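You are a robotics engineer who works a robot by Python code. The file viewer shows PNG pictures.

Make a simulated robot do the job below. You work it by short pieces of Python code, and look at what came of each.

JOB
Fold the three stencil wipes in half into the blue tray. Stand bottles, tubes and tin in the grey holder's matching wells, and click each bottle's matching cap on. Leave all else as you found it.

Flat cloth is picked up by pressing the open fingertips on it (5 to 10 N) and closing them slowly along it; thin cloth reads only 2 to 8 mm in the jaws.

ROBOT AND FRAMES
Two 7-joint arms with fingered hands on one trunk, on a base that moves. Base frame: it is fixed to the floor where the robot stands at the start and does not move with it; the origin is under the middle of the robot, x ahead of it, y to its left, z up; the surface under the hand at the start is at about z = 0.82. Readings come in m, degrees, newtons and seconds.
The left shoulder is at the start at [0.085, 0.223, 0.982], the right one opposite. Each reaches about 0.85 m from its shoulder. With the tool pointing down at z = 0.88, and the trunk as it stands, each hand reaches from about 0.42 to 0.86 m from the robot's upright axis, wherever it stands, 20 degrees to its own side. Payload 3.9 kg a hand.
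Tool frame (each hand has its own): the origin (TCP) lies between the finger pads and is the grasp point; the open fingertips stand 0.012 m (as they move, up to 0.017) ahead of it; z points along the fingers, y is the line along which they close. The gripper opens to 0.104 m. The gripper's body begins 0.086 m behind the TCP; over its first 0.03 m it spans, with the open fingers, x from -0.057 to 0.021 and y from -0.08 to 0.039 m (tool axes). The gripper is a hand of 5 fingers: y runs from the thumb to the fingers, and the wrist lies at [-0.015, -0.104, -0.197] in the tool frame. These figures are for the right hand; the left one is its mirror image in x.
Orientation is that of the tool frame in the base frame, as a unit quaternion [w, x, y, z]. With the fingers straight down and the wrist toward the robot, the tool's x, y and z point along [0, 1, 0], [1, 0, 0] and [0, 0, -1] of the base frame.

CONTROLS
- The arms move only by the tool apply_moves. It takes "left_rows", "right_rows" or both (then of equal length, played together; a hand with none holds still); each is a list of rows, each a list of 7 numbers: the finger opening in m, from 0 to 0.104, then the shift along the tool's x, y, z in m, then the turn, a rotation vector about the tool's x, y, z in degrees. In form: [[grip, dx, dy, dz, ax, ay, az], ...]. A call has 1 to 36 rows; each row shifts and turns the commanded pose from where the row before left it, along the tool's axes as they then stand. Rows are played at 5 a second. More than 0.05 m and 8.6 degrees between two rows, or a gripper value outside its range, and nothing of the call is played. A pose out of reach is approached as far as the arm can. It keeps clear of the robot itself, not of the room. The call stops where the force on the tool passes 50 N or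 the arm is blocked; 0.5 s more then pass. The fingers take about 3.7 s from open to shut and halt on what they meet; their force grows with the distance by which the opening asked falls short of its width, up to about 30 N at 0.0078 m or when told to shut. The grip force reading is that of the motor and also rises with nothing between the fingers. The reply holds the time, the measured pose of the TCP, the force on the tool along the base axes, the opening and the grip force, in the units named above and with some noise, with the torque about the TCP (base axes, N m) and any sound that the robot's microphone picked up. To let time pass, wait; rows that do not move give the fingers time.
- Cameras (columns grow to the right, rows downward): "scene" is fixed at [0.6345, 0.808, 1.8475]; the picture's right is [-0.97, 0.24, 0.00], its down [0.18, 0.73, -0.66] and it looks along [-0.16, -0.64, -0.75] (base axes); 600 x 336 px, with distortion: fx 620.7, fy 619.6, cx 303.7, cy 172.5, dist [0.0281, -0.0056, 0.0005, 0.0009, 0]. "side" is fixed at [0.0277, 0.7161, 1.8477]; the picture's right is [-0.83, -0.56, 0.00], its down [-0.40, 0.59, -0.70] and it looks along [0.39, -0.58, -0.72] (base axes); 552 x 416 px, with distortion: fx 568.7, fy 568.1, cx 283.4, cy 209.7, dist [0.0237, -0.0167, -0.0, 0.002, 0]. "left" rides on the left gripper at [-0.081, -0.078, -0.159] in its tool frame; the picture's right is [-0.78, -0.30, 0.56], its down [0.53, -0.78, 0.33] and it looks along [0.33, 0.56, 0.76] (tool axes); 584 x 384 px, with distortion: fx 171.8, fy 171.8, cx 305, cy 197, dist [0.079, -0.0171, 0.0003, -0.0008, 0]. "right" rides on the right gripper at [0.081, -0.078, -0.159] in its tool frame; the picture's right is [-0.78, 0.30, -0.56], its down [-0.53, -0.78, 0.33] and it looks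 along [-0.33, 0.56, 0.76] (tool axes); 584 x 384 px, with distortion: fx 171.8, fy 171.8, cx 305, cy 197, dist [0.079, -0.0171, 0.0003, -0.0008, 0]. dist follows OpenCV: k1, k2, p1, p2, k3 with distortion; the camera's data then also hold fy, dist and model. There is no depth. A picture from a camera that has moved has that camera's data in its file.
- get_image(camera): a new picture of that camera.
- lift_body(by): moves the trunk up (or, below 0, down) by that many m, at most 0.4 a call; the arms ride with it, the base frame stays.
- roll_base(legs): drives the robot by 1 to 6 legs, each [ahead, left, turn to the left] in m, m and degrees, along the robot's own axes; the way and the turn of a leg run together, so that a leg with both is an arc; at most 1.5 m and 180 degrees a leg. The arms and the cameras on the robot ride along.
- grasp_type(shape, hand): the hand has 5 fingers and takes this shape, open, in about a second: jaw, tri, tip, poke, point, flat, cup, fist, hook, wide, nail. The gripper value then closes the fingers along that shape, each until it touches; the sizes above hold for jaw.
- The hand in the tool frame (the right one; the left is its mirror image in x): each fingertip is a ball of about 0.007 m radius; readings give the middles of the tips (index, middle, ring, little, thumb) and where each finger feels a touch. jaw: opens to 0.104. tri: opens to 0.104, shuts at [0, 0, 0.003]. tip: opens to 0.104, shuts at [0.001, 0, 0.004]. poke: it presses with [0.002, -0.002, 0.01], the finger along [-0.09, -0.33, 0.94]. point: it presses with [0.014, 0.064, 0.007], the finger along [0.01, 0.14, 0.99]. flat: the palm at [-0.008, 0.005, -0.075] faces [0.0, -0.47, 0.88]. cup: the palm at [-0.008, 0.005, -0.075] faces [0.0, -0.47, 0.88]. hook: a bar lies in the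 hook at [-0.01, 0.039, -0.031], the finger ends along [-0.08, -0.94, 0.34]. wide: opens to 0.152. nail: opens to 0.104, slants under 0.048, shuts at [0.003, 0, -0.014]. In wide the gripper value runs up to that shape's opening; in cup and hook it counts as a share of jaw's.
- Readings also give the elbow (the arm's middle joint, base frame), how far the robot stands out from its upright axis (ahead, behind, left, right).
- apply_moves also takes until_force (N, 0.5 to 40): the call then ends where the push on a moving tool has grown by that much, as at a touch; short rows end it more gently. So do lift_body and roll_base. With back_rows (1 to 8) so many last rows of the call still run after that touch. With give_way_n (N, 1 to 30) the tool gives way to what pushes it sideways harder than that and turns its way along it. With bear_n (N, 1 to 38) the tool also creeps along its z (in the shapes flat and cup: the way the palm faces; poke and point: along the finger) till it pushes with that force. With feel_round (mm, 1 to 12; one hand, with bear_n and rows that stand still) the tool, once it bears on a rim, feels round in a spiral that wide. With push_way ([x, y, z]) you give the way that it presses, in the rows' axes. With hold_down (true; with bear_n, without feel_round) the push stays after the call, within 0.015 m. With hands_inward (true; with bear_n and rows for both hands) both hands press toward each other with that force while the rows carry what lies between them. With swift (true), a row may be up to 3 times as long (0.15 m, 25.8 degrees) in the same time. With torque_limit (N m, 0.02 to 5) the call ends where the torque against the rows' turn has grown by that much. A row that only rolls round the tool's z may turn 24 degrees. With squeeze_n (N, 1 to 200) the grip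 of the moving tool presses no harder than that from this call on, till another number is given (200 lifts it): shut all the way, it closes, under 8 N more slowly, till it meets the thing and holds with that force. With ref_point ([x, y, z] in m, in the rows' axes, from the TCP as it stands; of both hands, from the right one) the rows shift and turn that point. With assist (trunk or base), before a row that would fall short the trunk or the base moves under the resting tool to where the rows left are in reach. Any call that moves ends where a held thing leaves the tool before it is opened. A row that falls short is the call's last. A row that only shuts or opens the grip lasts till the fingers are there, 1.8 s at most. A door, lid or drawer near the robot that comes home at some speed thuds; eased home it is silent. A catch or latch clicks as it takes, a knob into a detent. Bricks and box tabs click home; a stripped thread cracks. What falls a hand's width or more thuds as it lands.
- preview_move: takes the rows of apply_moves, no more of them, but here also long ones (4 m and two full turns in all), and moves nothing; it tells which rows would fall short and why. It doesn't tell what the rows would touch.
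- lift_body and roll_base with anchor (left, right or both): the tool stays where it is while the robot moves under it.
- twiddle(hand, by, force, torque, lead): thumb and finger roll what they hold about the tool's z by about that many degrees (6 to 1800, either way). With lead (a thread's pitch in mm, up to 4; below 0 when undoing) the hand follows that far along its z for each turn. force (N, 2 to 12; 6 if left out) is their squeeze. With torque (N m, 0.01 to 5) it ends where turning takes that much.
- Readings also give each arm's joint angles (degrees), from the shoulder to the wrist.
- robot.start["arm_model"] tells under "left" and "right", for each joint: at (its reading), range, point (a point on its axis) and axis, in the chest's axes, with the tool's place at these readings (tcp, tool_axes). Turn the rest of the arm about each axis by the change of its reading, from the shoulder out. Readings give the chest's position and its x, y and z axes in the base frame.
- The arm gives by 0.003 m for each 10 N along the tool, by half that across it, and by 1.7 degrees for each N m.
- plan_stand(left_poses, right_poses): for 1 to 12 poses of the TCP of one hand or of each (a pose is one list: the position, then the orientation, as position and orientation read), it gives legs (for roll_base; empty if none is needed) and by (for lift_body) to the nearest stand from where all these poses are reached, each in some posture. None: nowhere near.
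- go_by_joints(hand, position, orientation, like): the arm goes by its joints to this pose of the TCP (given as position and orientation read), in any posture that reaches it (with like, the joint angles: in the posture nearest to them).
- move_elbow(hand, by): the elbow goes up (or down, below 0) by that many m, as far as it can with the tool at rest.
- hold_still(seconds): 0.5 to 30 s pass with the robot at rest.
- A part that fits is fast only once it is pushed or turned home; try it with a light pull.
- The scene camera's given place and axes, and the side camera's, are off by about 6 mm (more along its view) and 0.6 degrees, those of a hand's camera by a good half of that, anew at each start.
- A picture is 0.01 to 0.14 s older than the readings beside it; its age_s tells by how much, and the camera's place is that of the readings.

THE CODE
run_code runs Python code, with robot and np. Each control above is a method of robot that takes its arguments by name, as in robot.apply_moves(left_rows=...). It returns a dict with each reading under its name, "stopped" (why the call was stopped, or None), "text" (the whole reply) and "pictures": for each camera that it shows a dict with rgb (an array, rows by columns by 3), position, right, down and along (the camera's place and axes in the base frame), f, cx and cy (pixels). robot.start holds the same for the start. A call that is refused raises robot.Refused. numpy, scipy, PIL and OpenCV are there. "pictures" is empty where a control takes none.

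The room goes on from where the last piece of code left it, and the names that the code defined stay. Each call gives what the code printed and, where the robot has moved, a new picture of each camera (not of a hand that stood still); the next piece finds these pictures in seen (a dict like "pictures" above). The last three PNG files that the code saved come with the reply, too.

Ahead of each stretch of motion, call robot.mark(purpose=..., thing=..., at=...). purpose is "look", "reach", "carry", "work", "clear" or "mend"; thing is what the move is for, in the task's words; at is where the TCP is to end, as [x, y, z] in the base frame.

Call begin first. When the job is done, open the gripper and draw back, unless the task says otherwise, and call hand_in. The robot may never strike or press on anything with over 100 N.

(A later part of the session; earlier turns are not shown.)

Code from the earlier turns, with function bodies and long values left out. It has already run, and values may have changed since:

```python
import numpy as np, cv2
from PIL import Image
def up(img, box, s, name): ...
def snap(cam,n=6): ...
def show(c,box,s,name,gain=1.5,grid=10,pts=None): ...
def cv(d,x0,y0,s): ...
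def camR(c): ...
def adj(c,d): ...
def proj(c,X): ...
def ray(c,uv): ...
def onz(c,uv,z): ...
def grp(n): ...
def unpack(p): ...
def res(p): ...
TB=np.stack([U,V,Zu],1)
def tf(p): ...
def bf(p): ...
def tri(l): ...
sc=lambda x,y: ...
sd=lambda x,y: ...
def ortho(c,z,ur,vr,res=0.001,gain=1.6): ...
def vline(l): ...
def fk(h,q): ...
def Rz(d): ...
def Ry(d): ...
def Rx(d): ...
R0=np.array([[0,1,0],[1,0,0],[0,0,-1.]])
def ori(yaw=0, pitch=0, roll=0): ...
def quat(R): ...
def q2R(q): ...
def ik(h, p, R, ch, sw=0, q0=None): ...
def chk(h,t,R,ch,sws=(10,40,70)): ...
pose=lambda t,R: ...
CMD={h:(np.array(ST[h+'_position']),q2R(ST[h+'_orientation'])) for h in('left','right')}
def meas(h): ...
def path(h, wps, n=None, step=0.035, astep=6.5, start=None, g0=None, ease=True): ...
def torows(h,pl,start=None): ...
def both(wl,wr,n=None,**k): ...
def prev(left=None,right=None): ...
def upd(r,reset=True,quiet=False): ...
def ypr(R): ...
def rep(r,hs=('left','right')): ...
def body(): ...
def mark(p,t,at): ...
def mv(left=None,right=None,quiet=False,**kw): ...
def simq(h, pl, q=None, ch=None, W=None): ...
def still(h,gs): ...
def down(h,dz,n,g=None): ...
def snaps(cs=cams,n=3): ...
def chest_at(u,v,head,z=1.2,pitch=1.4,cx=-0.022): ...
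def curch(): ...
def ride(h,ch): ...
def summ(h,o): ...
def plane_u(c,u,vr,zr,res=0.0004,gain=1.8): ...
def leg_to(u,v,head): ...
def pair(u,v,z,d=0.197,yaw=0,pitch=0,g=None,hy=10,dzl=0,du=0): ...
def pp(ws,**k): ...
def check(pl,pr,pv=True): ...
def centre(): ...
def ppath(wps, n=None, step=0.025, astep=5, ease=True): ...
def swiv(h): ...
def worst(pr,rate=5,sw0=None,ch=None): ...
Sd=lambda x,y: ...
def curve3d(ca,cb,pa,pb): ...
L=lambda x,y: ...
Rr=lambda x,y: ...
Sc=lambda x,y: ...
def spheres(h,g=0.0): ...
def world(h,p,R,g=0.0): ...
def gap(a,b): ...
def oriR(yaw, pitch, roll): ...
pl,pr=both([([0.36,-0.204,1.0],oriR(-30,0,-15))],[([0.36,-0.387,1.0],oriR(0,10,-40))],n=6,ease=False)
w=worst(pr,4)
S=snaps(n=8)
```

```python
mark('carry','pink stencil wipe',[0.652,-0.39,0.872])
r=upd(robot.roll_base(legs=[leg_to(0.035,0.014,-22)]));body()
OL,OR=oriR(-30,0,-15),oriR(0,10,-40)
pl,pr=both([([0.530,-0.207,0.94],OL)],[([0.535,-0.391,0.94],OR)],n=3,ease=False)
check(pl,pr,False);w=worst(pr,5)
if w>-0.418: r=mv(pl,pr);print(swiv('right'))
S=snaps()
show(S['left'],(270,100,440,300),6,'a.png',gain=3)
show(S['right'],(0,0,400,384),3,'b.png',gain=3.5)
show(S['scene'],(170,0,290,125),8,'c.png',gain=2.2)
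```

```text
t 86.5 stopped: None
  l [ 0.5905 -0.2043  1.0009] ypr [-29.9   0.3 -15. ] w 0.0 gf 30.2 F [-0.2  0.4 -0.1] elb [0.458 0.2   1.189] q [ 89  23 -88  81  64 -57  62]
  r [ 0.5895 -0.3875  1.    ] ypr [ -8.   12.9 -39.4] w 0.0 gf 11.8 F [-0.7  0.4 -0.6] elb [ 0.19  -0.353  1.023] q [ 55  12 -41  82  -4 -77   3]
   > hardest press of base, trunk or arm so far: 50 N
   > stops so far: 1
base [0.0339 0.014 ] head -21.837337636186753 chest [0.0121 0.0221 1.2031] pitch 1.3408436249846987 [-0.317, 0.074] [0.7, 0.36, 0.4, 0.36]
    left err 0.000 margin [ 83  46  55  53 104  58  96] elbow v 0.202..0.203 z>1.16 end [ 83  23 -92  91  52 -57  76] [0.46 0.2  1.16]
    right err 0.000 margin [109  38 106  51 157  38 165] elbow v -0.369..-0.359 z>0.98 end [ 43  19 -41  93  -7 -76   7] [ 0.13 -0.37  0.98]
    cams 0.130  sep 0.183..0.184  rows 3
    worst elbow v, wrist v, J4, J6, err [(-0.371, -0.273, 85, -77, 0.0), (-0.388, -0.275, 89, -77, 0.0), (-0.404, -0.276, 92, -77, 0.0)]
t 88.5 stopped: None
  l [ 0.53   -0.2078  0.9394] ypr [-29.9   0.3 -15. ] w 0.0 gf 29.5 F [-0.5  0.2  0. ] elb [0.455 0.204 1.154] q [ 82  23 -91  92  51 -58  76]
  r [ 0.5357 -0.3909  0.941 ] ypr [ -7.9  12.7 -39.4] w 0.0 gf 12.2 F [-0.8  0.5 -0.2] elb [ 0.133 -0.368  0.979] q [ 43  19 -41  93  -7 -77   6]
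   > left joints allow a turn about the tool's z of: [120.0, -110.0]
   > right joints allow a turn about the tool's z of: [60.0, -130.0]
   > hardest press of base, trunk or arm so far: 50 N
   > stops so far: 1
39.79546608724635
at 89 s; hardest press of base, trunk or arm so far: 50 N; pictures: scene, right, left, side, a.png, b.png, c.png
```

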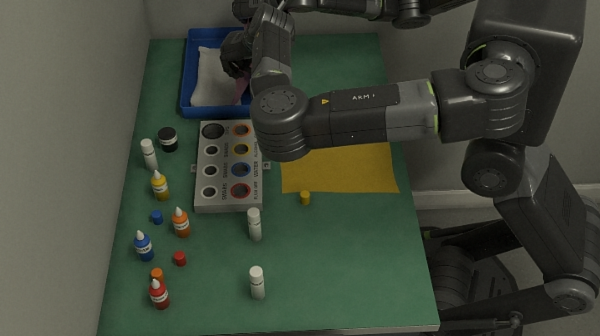

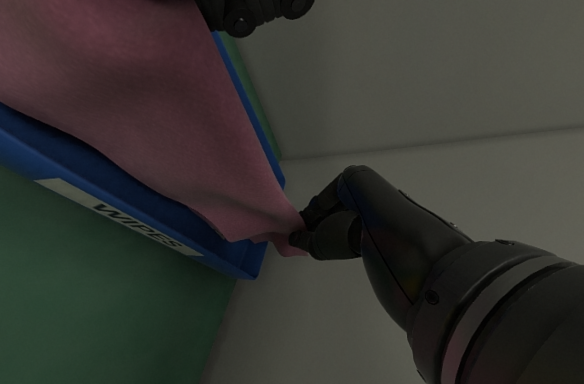

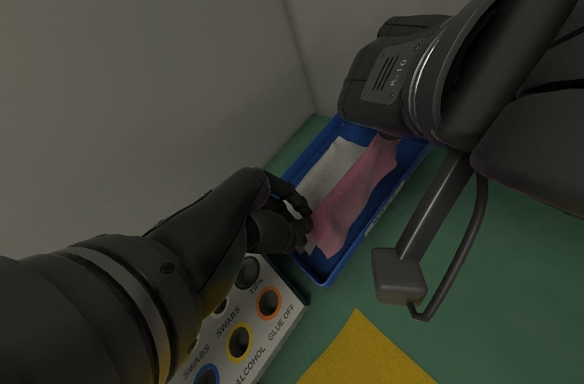

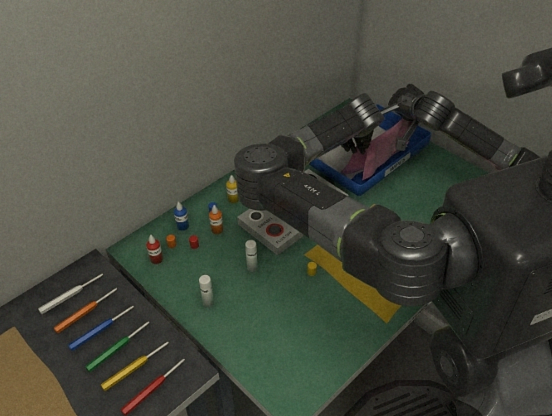

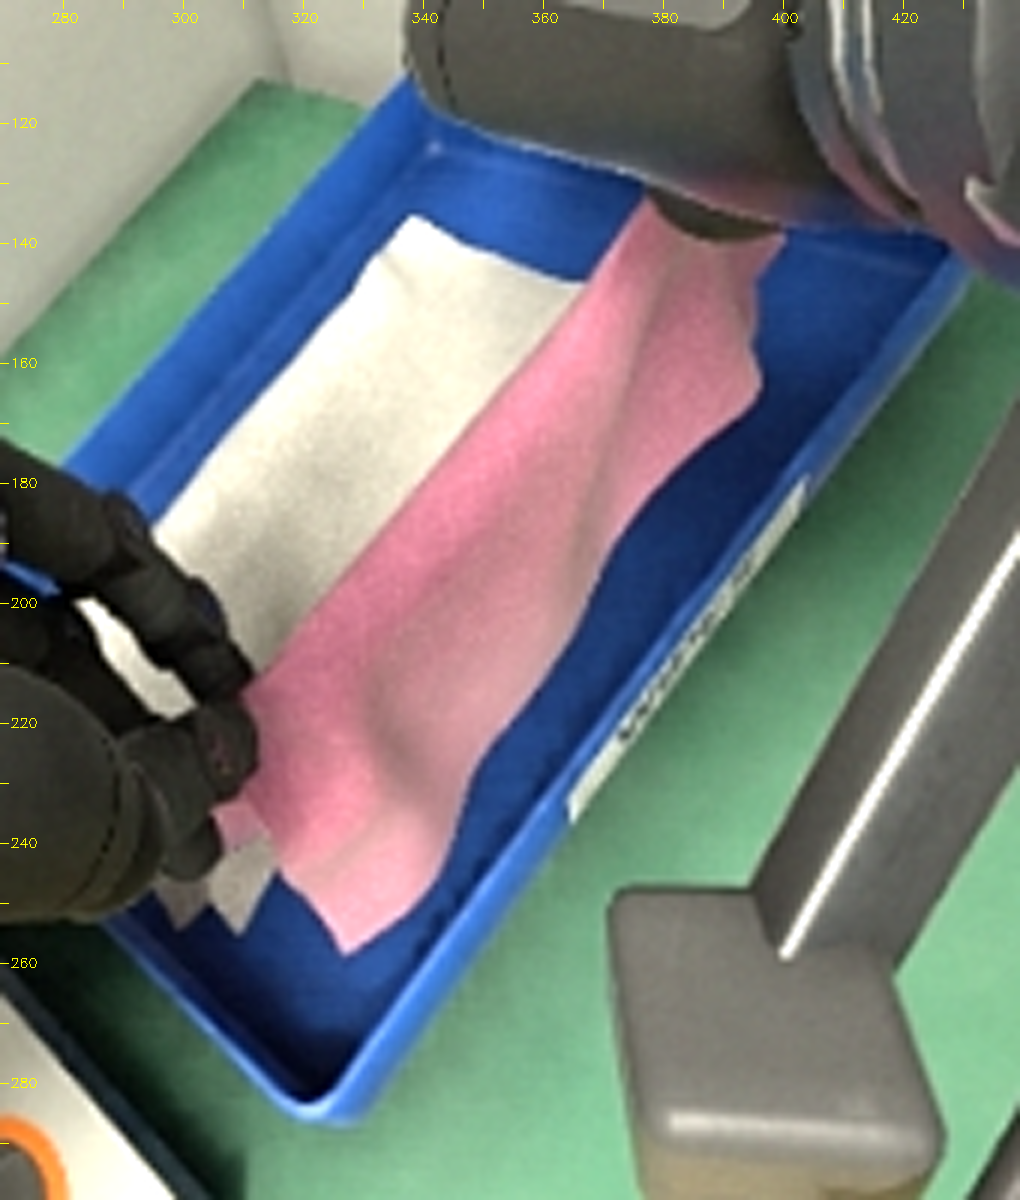

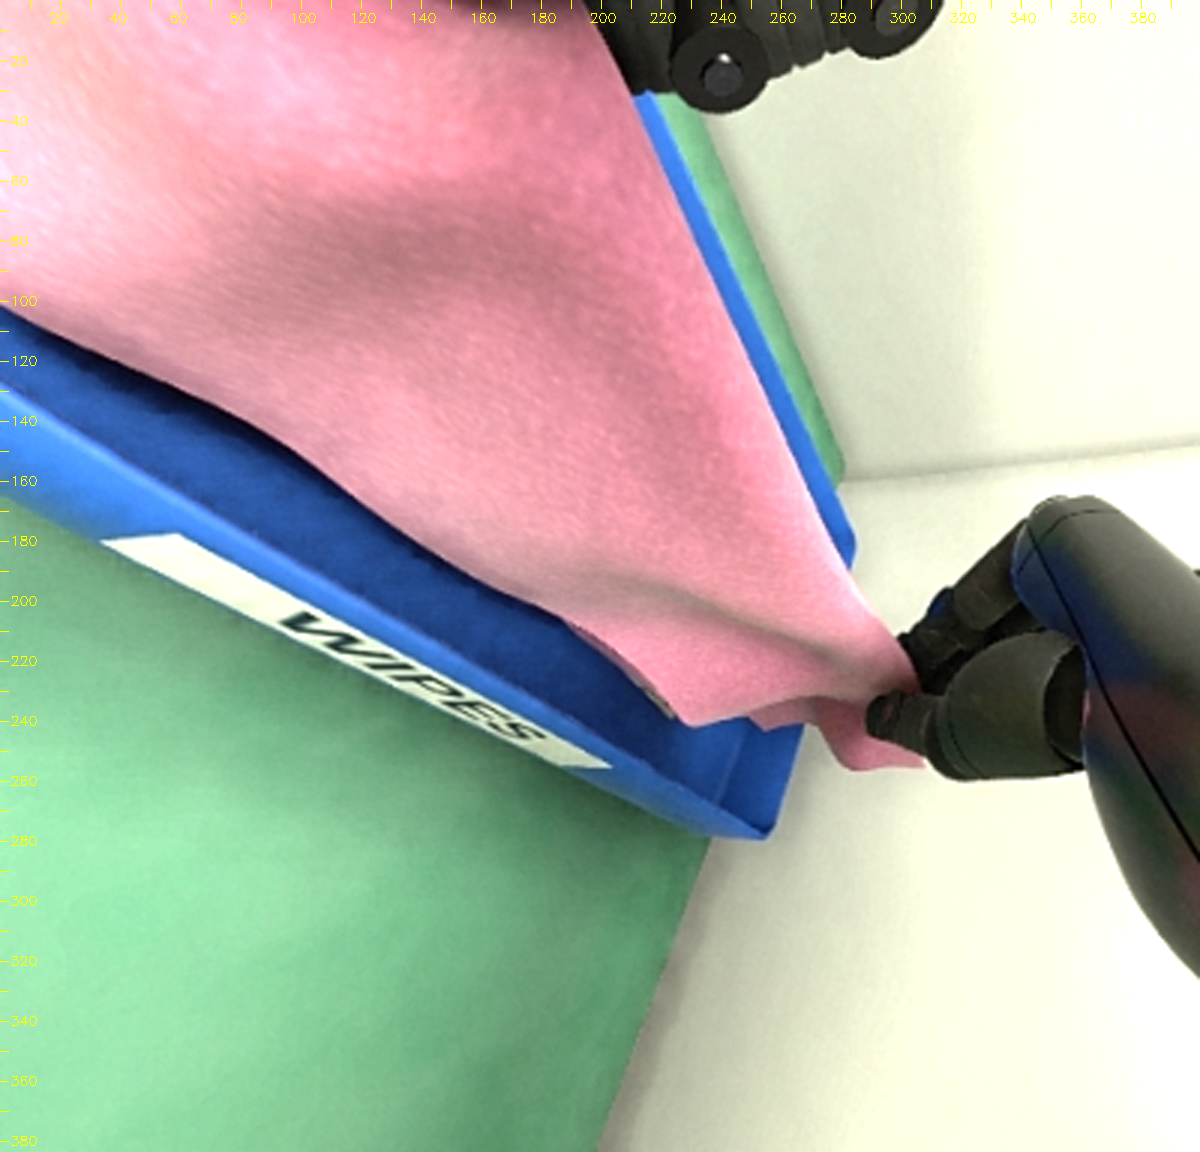

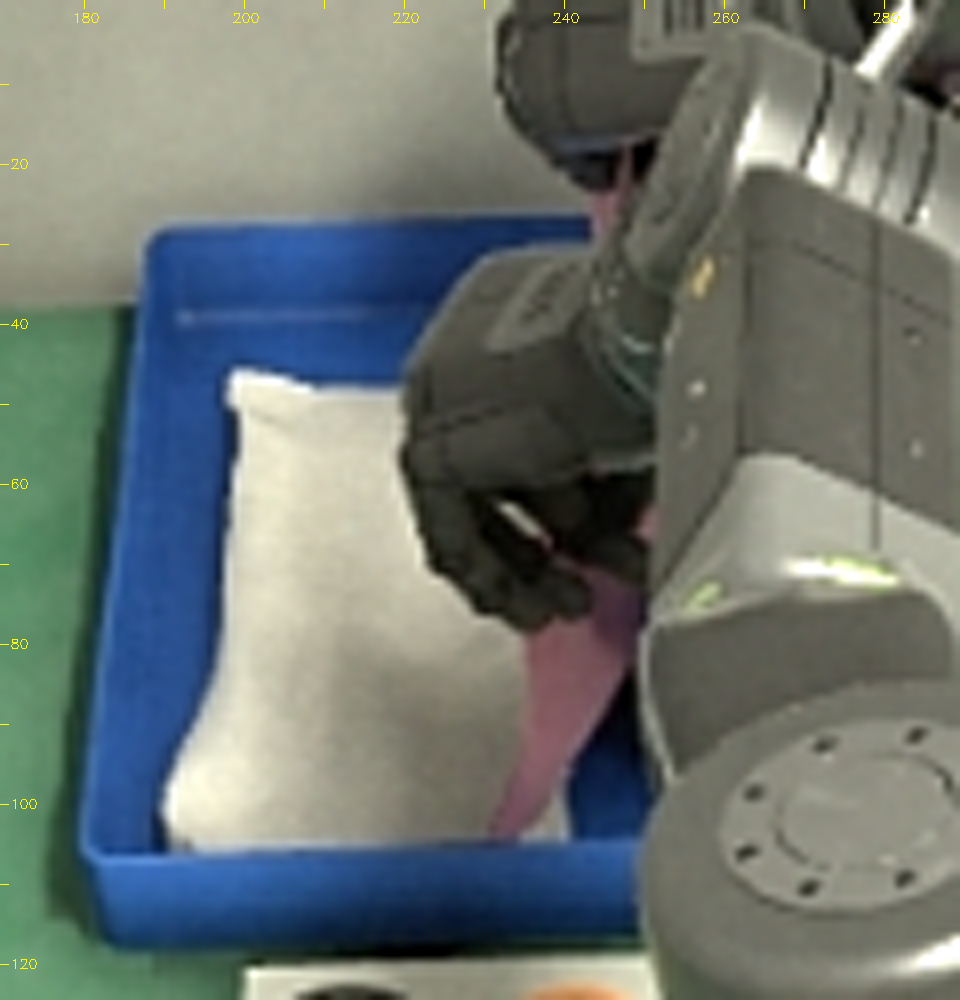

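```python
mark('work','pink stencil wipe',[0.648,-0.391,0.872])
W=[(0.530,0.958),(0.532,0.960),(0.552,0.942),(0.578,0.918),(0.615,0.894),(0.648,0.876)]
pl=[(bf([u-0.002,-0.208,min(z,0.95) if i<3 else z]),OL,0) for i,(u,z) in enumerate(W)]
pr=[(bf([u+0.002,-0.391,z]),OR,0) for u,z in W]
check(pl,pr,False);w=worst(pr,3)
if w>-0.418: r=mv(pl,pr);print(swiv('right'))
S=snaps()
Image.fromarray(np.vstack([ortho(S[k],0.833,(0.47,0.72),(-0.5,-0.13),0.0004,gain=3) for k in('left','right')])).save('a.png')
show(S['left'],(280,100,500,340),5,'b.png',gain=3)
show(S['side'],(300,90,450,200),8,'c.png',gain=2.2)
```

```text
left err 0.000 margin [87 39 55 52 98 56 96] elbow v 0.161..0.203 z>1.12 end [ 77  16 -91  57  66 -41  48] [0.44 0.16 1.12]
    right err 0.000 margin [110  26 103  46 151  36 158] elbow v -0.371..-0.303 z>0.98 end [ 55   3 -44  48 -13 -52  14] [ 0.22 -0.3   1.02]
    cams 0.120  sep 0.183..0.183  rows 6
    worst elbow v, wrist v, J4, J6, err [(-0.38, -0.276, 94, -79, 0.0), (-0.388, -0.276, 94, -79, 0.0), (-0.386, -0.276, 87, -75, 0.0), (-0.378, -0.276, 78, -69, 0.0), (-0.358, -0.276, 64, -61, 0.0), (-0.329, -0.276, 48, -53, 0.0)]
t 90.7 stopped: None
  l [ 0.6468 -0.2076  0.8756] ypr [-29.9  -0.  -15. ] w 0.0 gf 30.3 F [-0.4  0.2 -0.1] elb [0.446 0.163 1.128] q [ 78  16 -92  58  65 -41  49]
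  r [ 0.6507 -0.391   0.8758] ypr [ -8.2  12.8 -39.3] w 0.0 gf 12.0 F [-0.7  0.7 -0.1] elb [ 0.215 -0.303  1.021] q [ 55   3 -44  49 -14 -53  13]
   > left joints allow a turn about the tool's z of: [50.0, -60.0]
   > right joints allow a turn about the tool's z of: [40.0, -50.0]
   > hardest press of base, trunk or arm so far: 50 N
   > stops so far: 1
37.23814912778023
at 91 s; hardest press of base, trunk or arm so far: 50 N; pictures: scene, right, left, side, a.png, b.png, c.png
```

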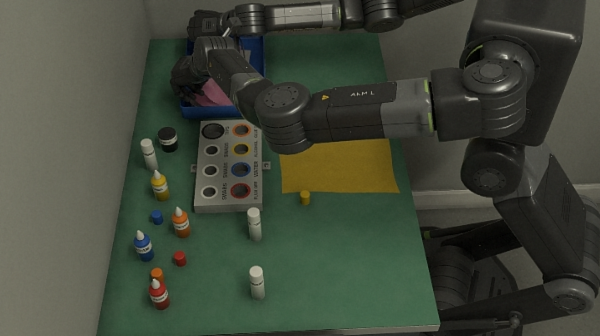

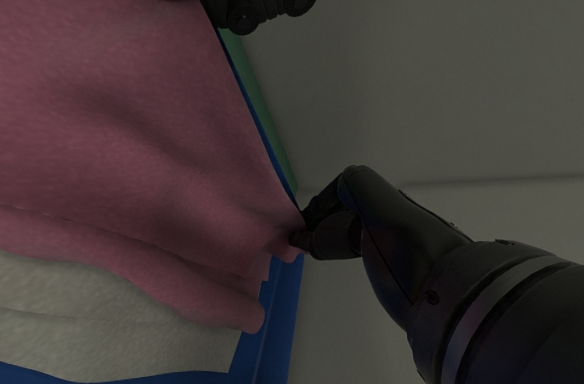

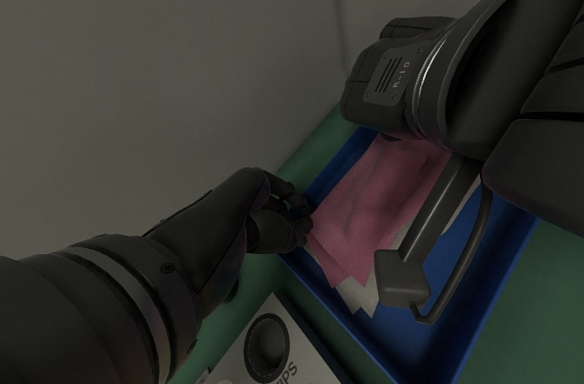

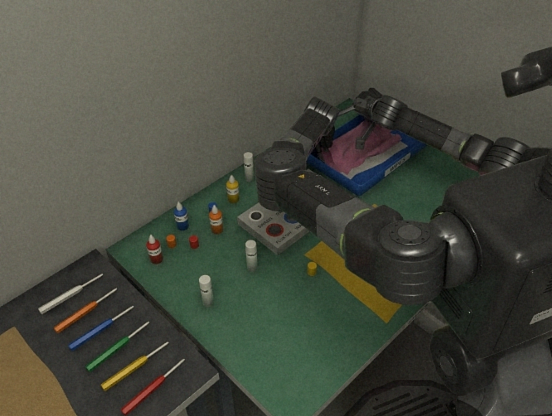

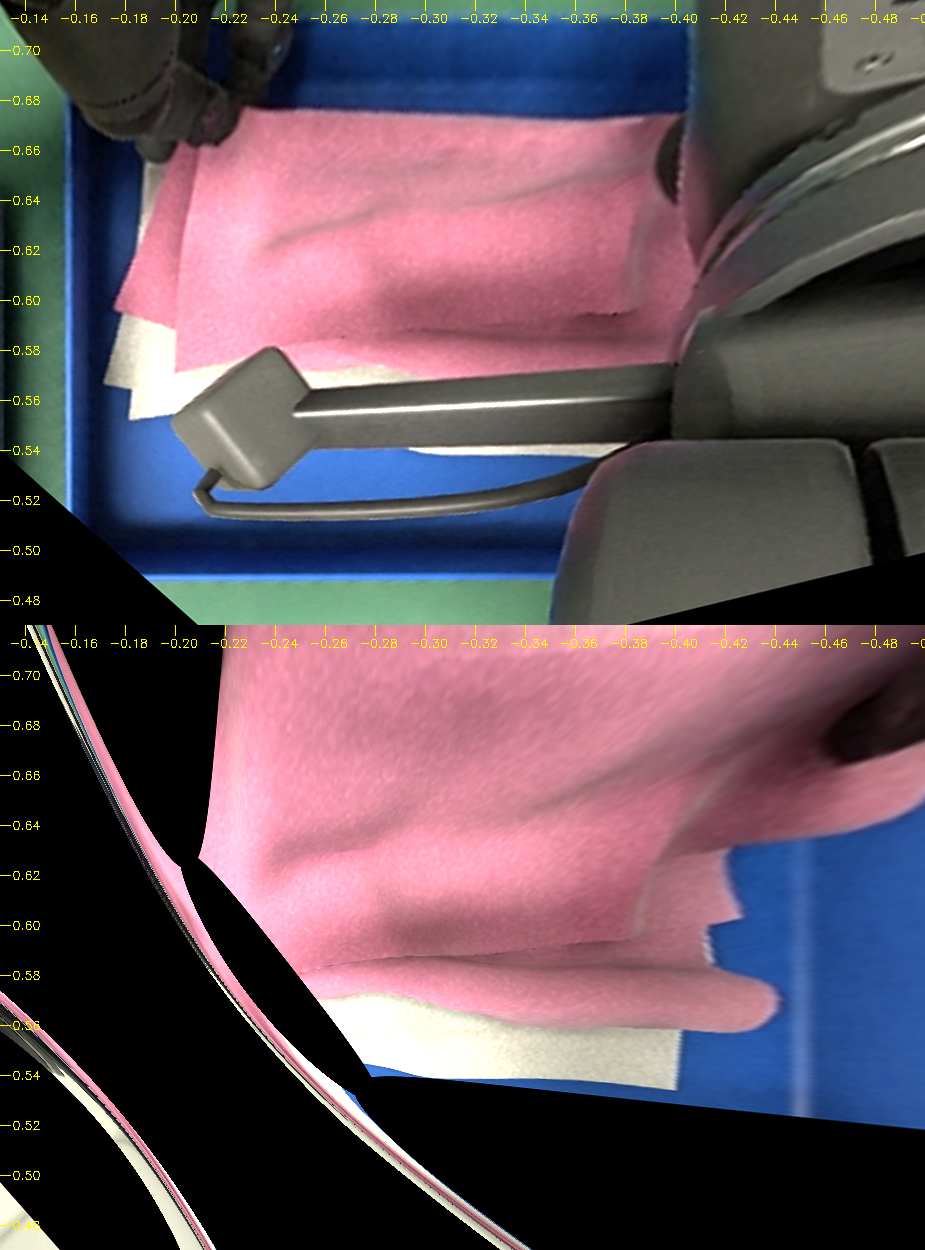

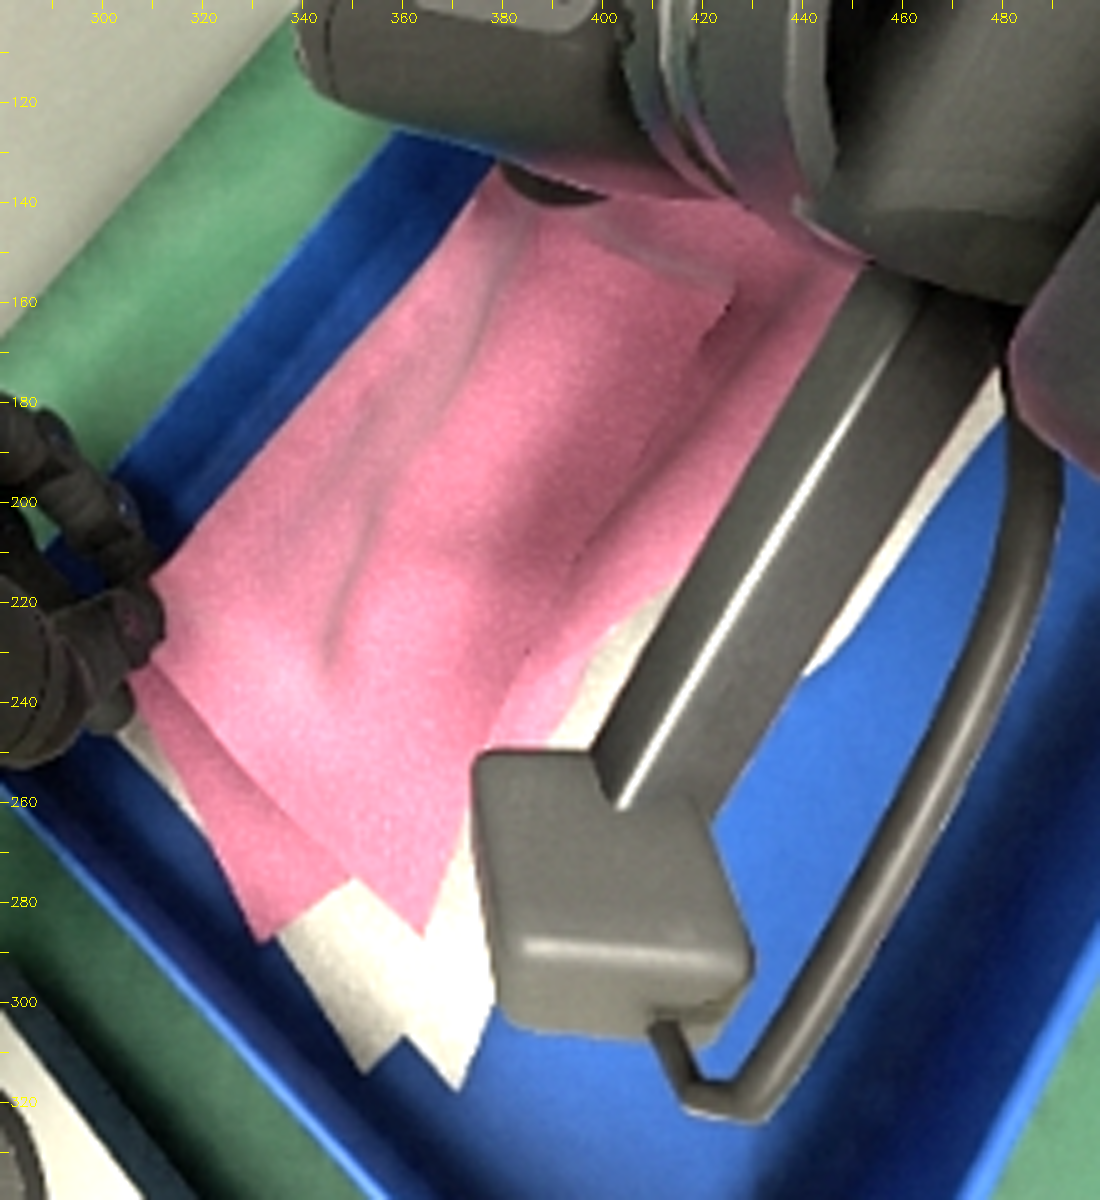

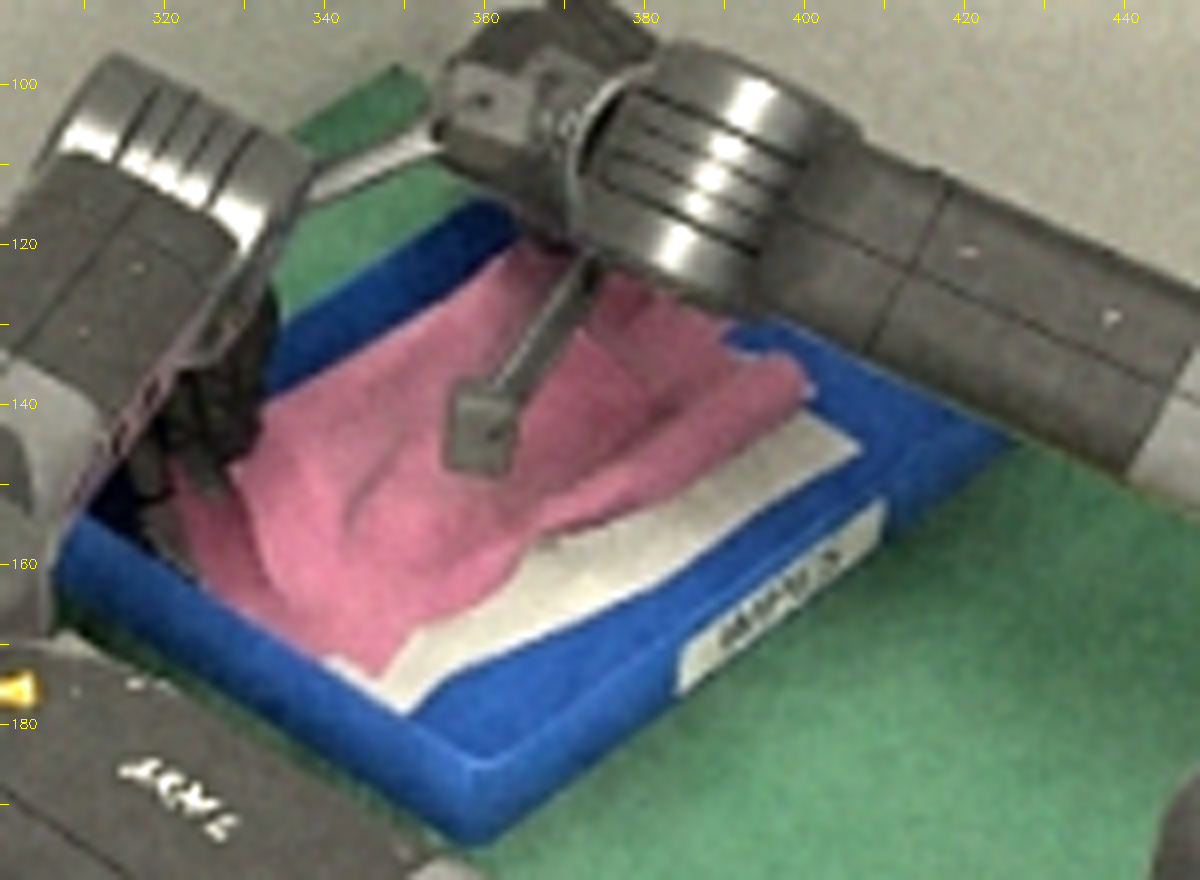

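```python
def hp(Lw,Rw,OL,OR,vc=-0.2985,d=0.182):
    pl=[];pr=[]
    for i,((ul,zl),(ur,zr)) in enumerate(zip(Lw,Rw)):
        dv=np.sqrt(d*d-(ul-ur)**2-(zl-zr)**2)
        pl.append((bf([ul,vc+dv/2,zl]),OL[i] if isinstance(OL,list) else OL,0));pr.append((bf([ur,vc-dv/2,zr]),OR[i] if isinstance(OR,list) else OR,0))
    return pl,pr
OL2,OR2=oriR(-32,-4,-15),oriR(0,16,-38)
Lw=[(0.628,0.905),(0.598,0.935),(0.565,0.960),(0.535,0.975),(0.528,0.978)]
Rw=[(0.632,0.908),(0.604,0.942),(0.570,0.972),(0.538,0.992),(0.530,0.996)]
pl,pr=hp(Lw,Rw,OL2,OR2)
check(pl,pr,False);print([round(float(gap(a[:2],b[:2])),3) for a,b in zip(pl,pr)]);w=worst(pr,3)
Lw2=[(0.534,0.970),(0.538,0.958),(0.528,0.948),(0.518,0.942),(0.530,0.926),(0.562,0.903),(0.598,0.884),(0.626,0.874)]
Rw2=[(0.546,0.976),(0.570,0.954),(0.574,0.936),(0.562,0.920),(0.554,0.906),(0.568,0.890),(0.590,0.874),(0.606,0.862)]
pl2,pr2=hp(Lw2,Rw2,OL2,OR2);print([round(float(gap(a[:2],b[:2])),3) for a,b in zip(pl2,pr2)]);w2=worst(pr2,2)
```

```text
left err 0.000 margin [ 82  39  56  55  93  55 103] elbow v 0.164..0.198 z>1.14 end [ 88  23 -91  89  63 -60  69] [0.46 0.2  1.18]
    right err 0.000 margin [110  31 105  44 151  36 158] elbow v -0.377..-0.326 z>0.99 end [ 44  20 -37 100  -5 -79   7] [ 0.13 -0.38  0.99]
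    cams 0.123  sep 0.182..0.182  rows 5
[0.033, 0.029, 0.027, 0.026, 0.026]
    worst elbow v, wrist v, J4, J6, err [(-0.333, -0.28, 64, -56, 0.0), (-0.359, -0.28, 77, -64, 0.0), (-0.384, -0.28, 88, -72, 0.0), (-0.405, -0.279, 98, -77, 0.0), (-0.416, -0.279, 100, -79, 0.0)]
[0.027, 0.02, 0.009, 0.011, 0.029, 0.04, 0.046, 0.053]
    worst elbow v, wrist v, J4, J6, err [(-0.372, -0.28, 95, -74, 0.0), (-0.368, -0.278, 87, -70, 0.0), (-0.368, -0.277, 85, -67, 0.0), (-0.375, -0.276, 87, -67, 0.0), (-0.381, -0.279, 88, -66, 0.0), (-0.378, -0.28, 82, -63, 0.0), (-0.369, -0.28, 74, -59, 0.0), (-0.361, -0.279, 67, -56, 0.0)]
at 91 s; hardest press of base, trunk or arm so far: 50 N; pictures: none, as the robot has not moved
```

```python
mark('mend','pink stencil wipe',[0.606,-0.39,0.862])
r=mv(pl,pr);print(swiv('right'))
S=snaps(n=5)
show(S['left'],(280,100,440,290),6,'a.png',gain=3)
show(S['right'],(0,60,340,300),4,'b.png',gain=3.5)
show(S['side'],(330,70,450,200),9,'c.png',gain=2.2)
```

```text
t 93.0 stopped: None
  l [ 0.5288 -0.2083  0.9781] ypr [-30.7  -4.  -14.8] w 0.0 gf 29.9 F [-0.2 -0.1 -0.3] elb [0.458 0.198 1.183] q [ 88  23 -90  90  63 -60  69]
  r [ 0.5311 -0.3894  0.9966] ypr [-11.8  19.6 -36.2] w 0.0 gf 12.0 F [-0.9  0.2 -0.6] elb [ 0.134 -0.38   0.989] q [ 45  21 -38 100  -4 -79   7]
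   > left joints allow a turn about the tool's z of: [110.0, -110.0]
   > right joints allow a turn about the tool's z of: [70.0, -190.0]
   > hardest press of base, trunk or arm so far: 50 N
   > stops so far: 1
39.55598381767079
at 93 s; hardest press of base, trunk or arm so far: 50 N; pictures: scene, right, left, side, a.png, b.png, c.png
```

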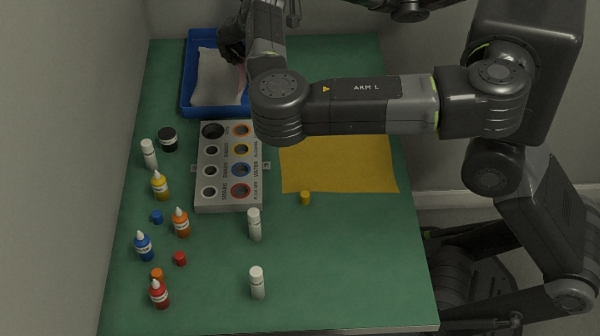

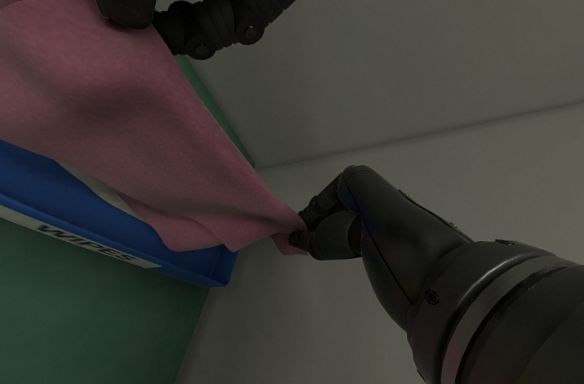

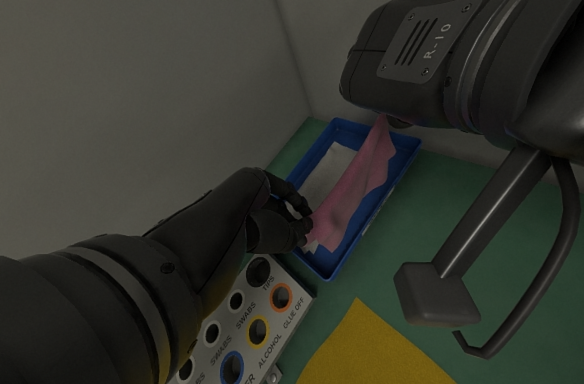

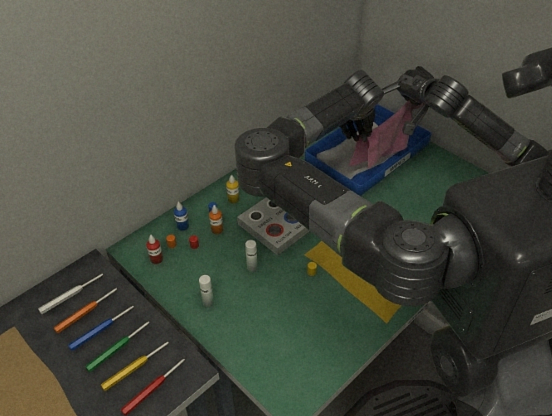

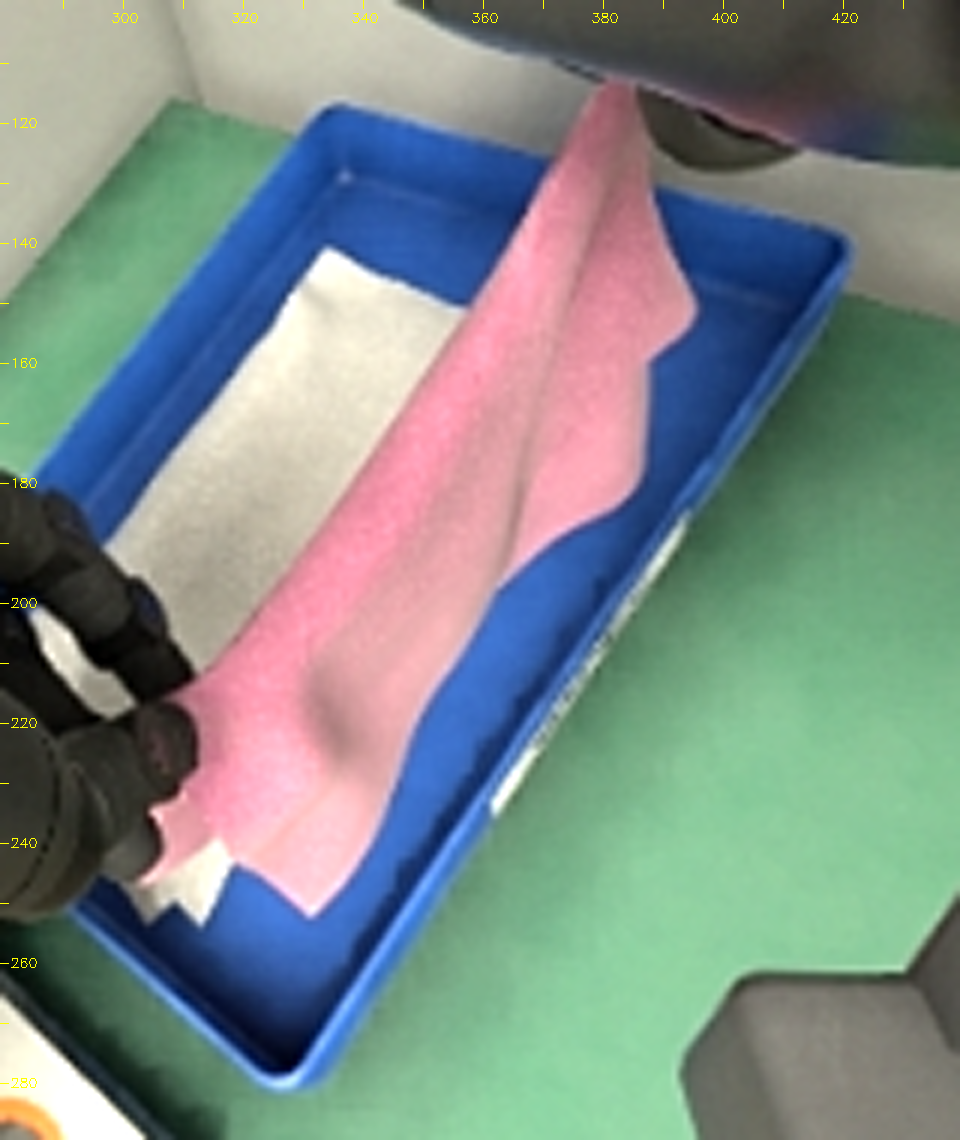

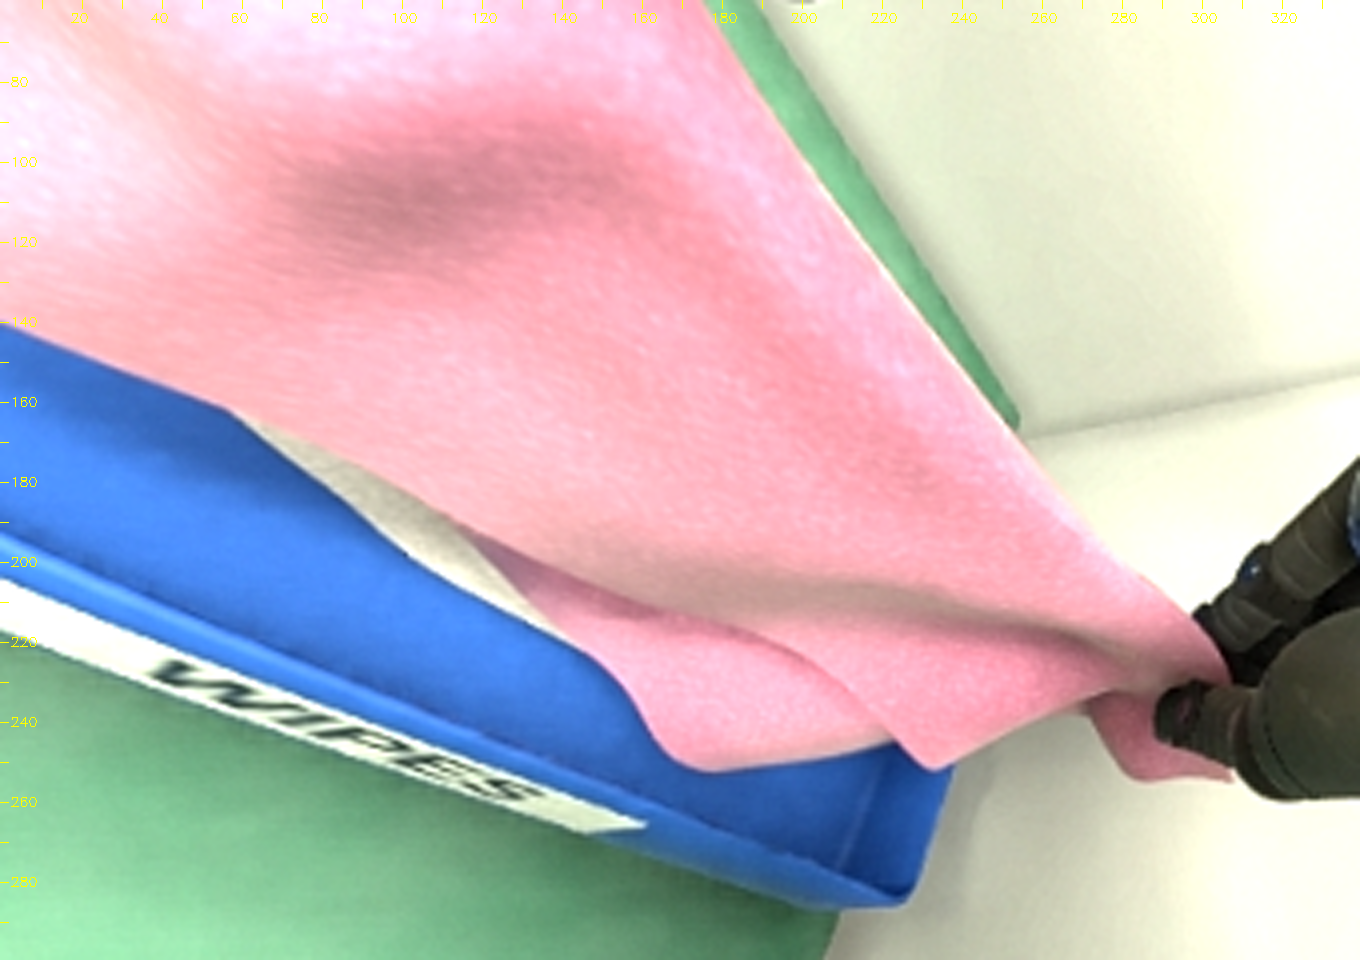

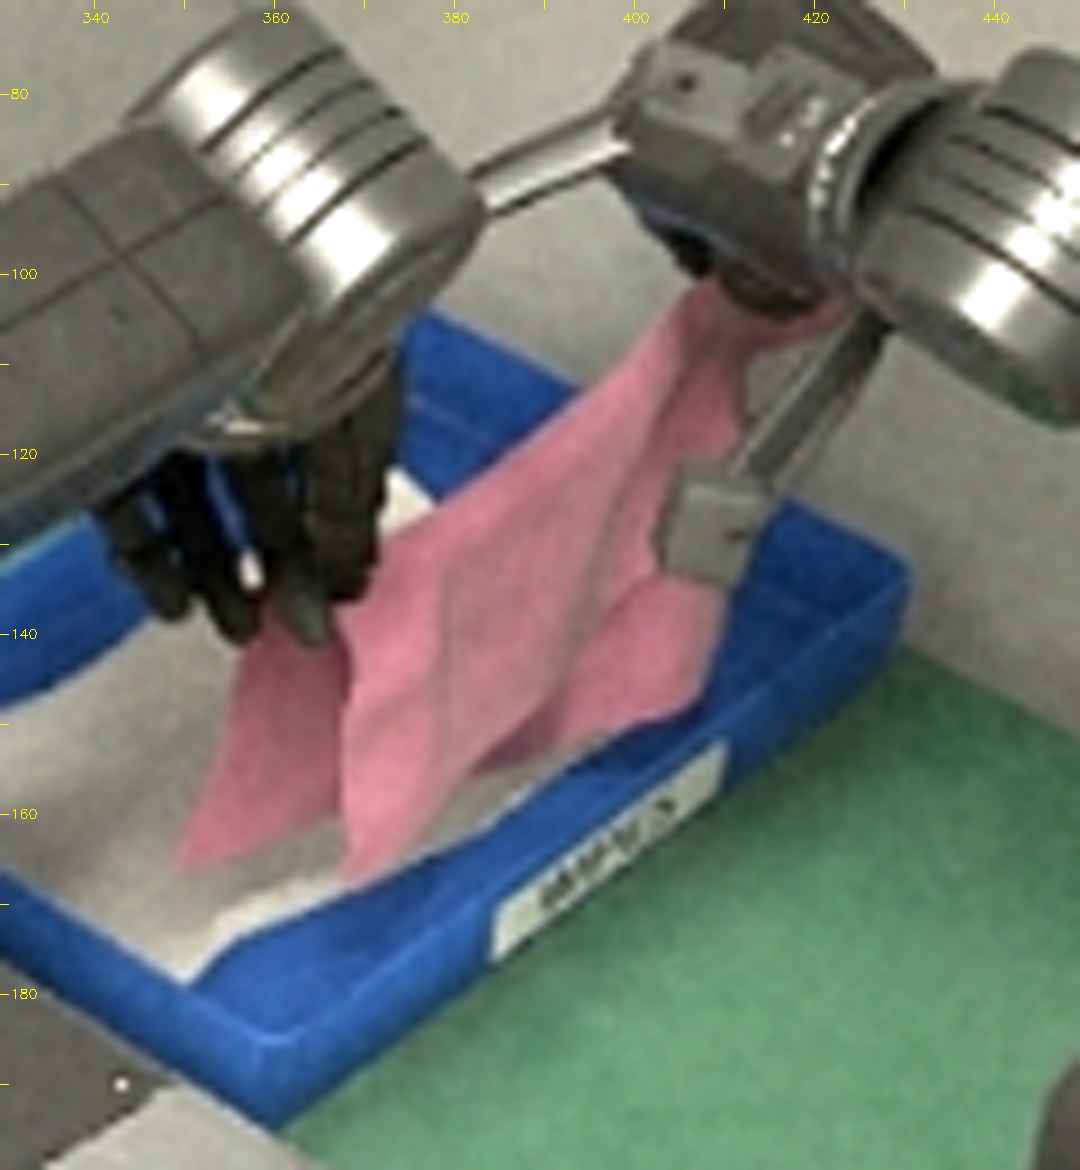

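```python
for n,l in dict(nearpoint=[(S['left'],(395.5,151)),(S['right'],(233,251.5))],farlow=[(S['left'],(385,182)),(S['right'],(173,251)),(S['side'],(406.5,148))],nearleft=[(S['left'],(331,252)),(S['side'],(368,168))],farleft=[(S['left'],(301.5,247.5)),(S['side'],(348.7,166.3))]).items():
    p=tri(l);print(n,tf(p),[np.round(proj(c,p)-uv,1).tolist() for c,uv in l])
```

```text
nearpoint [ 0.5098 -0.3849  0.9199] [[0.7, -0.2], [-0.2, -0.8]]
farlow [ 0.5083 -0.3675  0.8557] [[1.9, -1.1], [-3.1, 0.2], [-1.0, -0.4]]
nearleft [ 0.5109 -0.2051  0.8829] [[1.2, 0.3], [-0.7, -0.3]]
farleft [ 0.5555 -0.1813  0.8771] [[1.9, 0.8], [-1.1, -0.8]]
at 93 s; hardest press of base, trunk or arm so far: 50 N; pictures: none, as the robot has not moved
```

```python
Lw2=[(0.538,0.968),(0.548,0.958),(0.542,0.947),(0.530,0.938),(0.531,0.925),(0.562,0.903),(0.598,0.884),(0.628,0.874)]
Rw2=[(0.550,0.978),(0.578,0.955),(0.584,0.936),(0.570,0.920),(0.560,0.907),(0.575,0.891),(0.597,0.876),(0.612,0.863)]
pl2,pr2=hp(Lw2,Rw2,OL2,OR2,vc=-0.300);print([round(float(gap(a[:2],b[:2])),3) for a,b in zip(pl2,pr2)]);w2=worst(pr2,2)
mark('work','pink stencil wipe',[0.612,-0.39,0.863])
if w2>-0.418: r=mv(pl2,pr2);print(swiv('right'))
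S=snaps()
Image.fromarray(np.vstack([ortho(S[k],0.833,(0.47,0.72),(-0.5,-0.13),0.0004,gain=3) for k in('left','right')])).save('a.png')
show(S['left'],(280,100,500,340),5,'b.png',gain=3)
show(S['side'],(300,90,450,200),8,'c.png',gain=2.2)
```

```text
[0.025, 0.022, 0.013, 0.014, 0.025, 0.037, 0.041, 0.051]
    worst elbow v, wrist v, J4, J6, err [(-0.379, -0.281, 94, -74, 0.0), (-0.372, -0.28, 85, -69, 0.0), (-0.371, -0.279, 82, -66, 0.0), (-0.378, -0.279, 84, -66, 0.0), (-0.385, -0.28, 86, -66, 0.0), (-0.381, -0.281, 80, -62, 0.0), (-0.371, -0.281, 72, -58, 0.0), (-0.362, -0.281, 65, -55, 0.0)]
t 95.5 stopped: None
  l [ 0.6287 -0.2089  0.8739] ypr [-30.7  -4.1 -14.9] w 0.0 gf 29.4 F [0.1 0.2 0. ] elb [0.446 0.159 1.131] q [ 79  15 -93  58  71 -44  46]
  r [ 0.6121 -0.3898  0.864 ] ypr [-11.8  19.6 -36.2] w 0.0 gf 12.1 F [-0.8  0.5 -0.4] elb [ 0.165 -0.328  0.979] q [ 45  10 -43  67 -16 -54  18]
   > left joints allow a turn about the tool's z of: [50.0, -60.0]
   > right joints allow a turn about the tool's z of: [70.0, -80.0]
   > hardest press of base, trunk or arm so far: 50 N
   > stops so far: 1
37.29239789175926
at 96 s; hardest press of base, trunk or arm so far: 50 N; pictures: scene, right, left, side, a.png, b.png, c.png
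```

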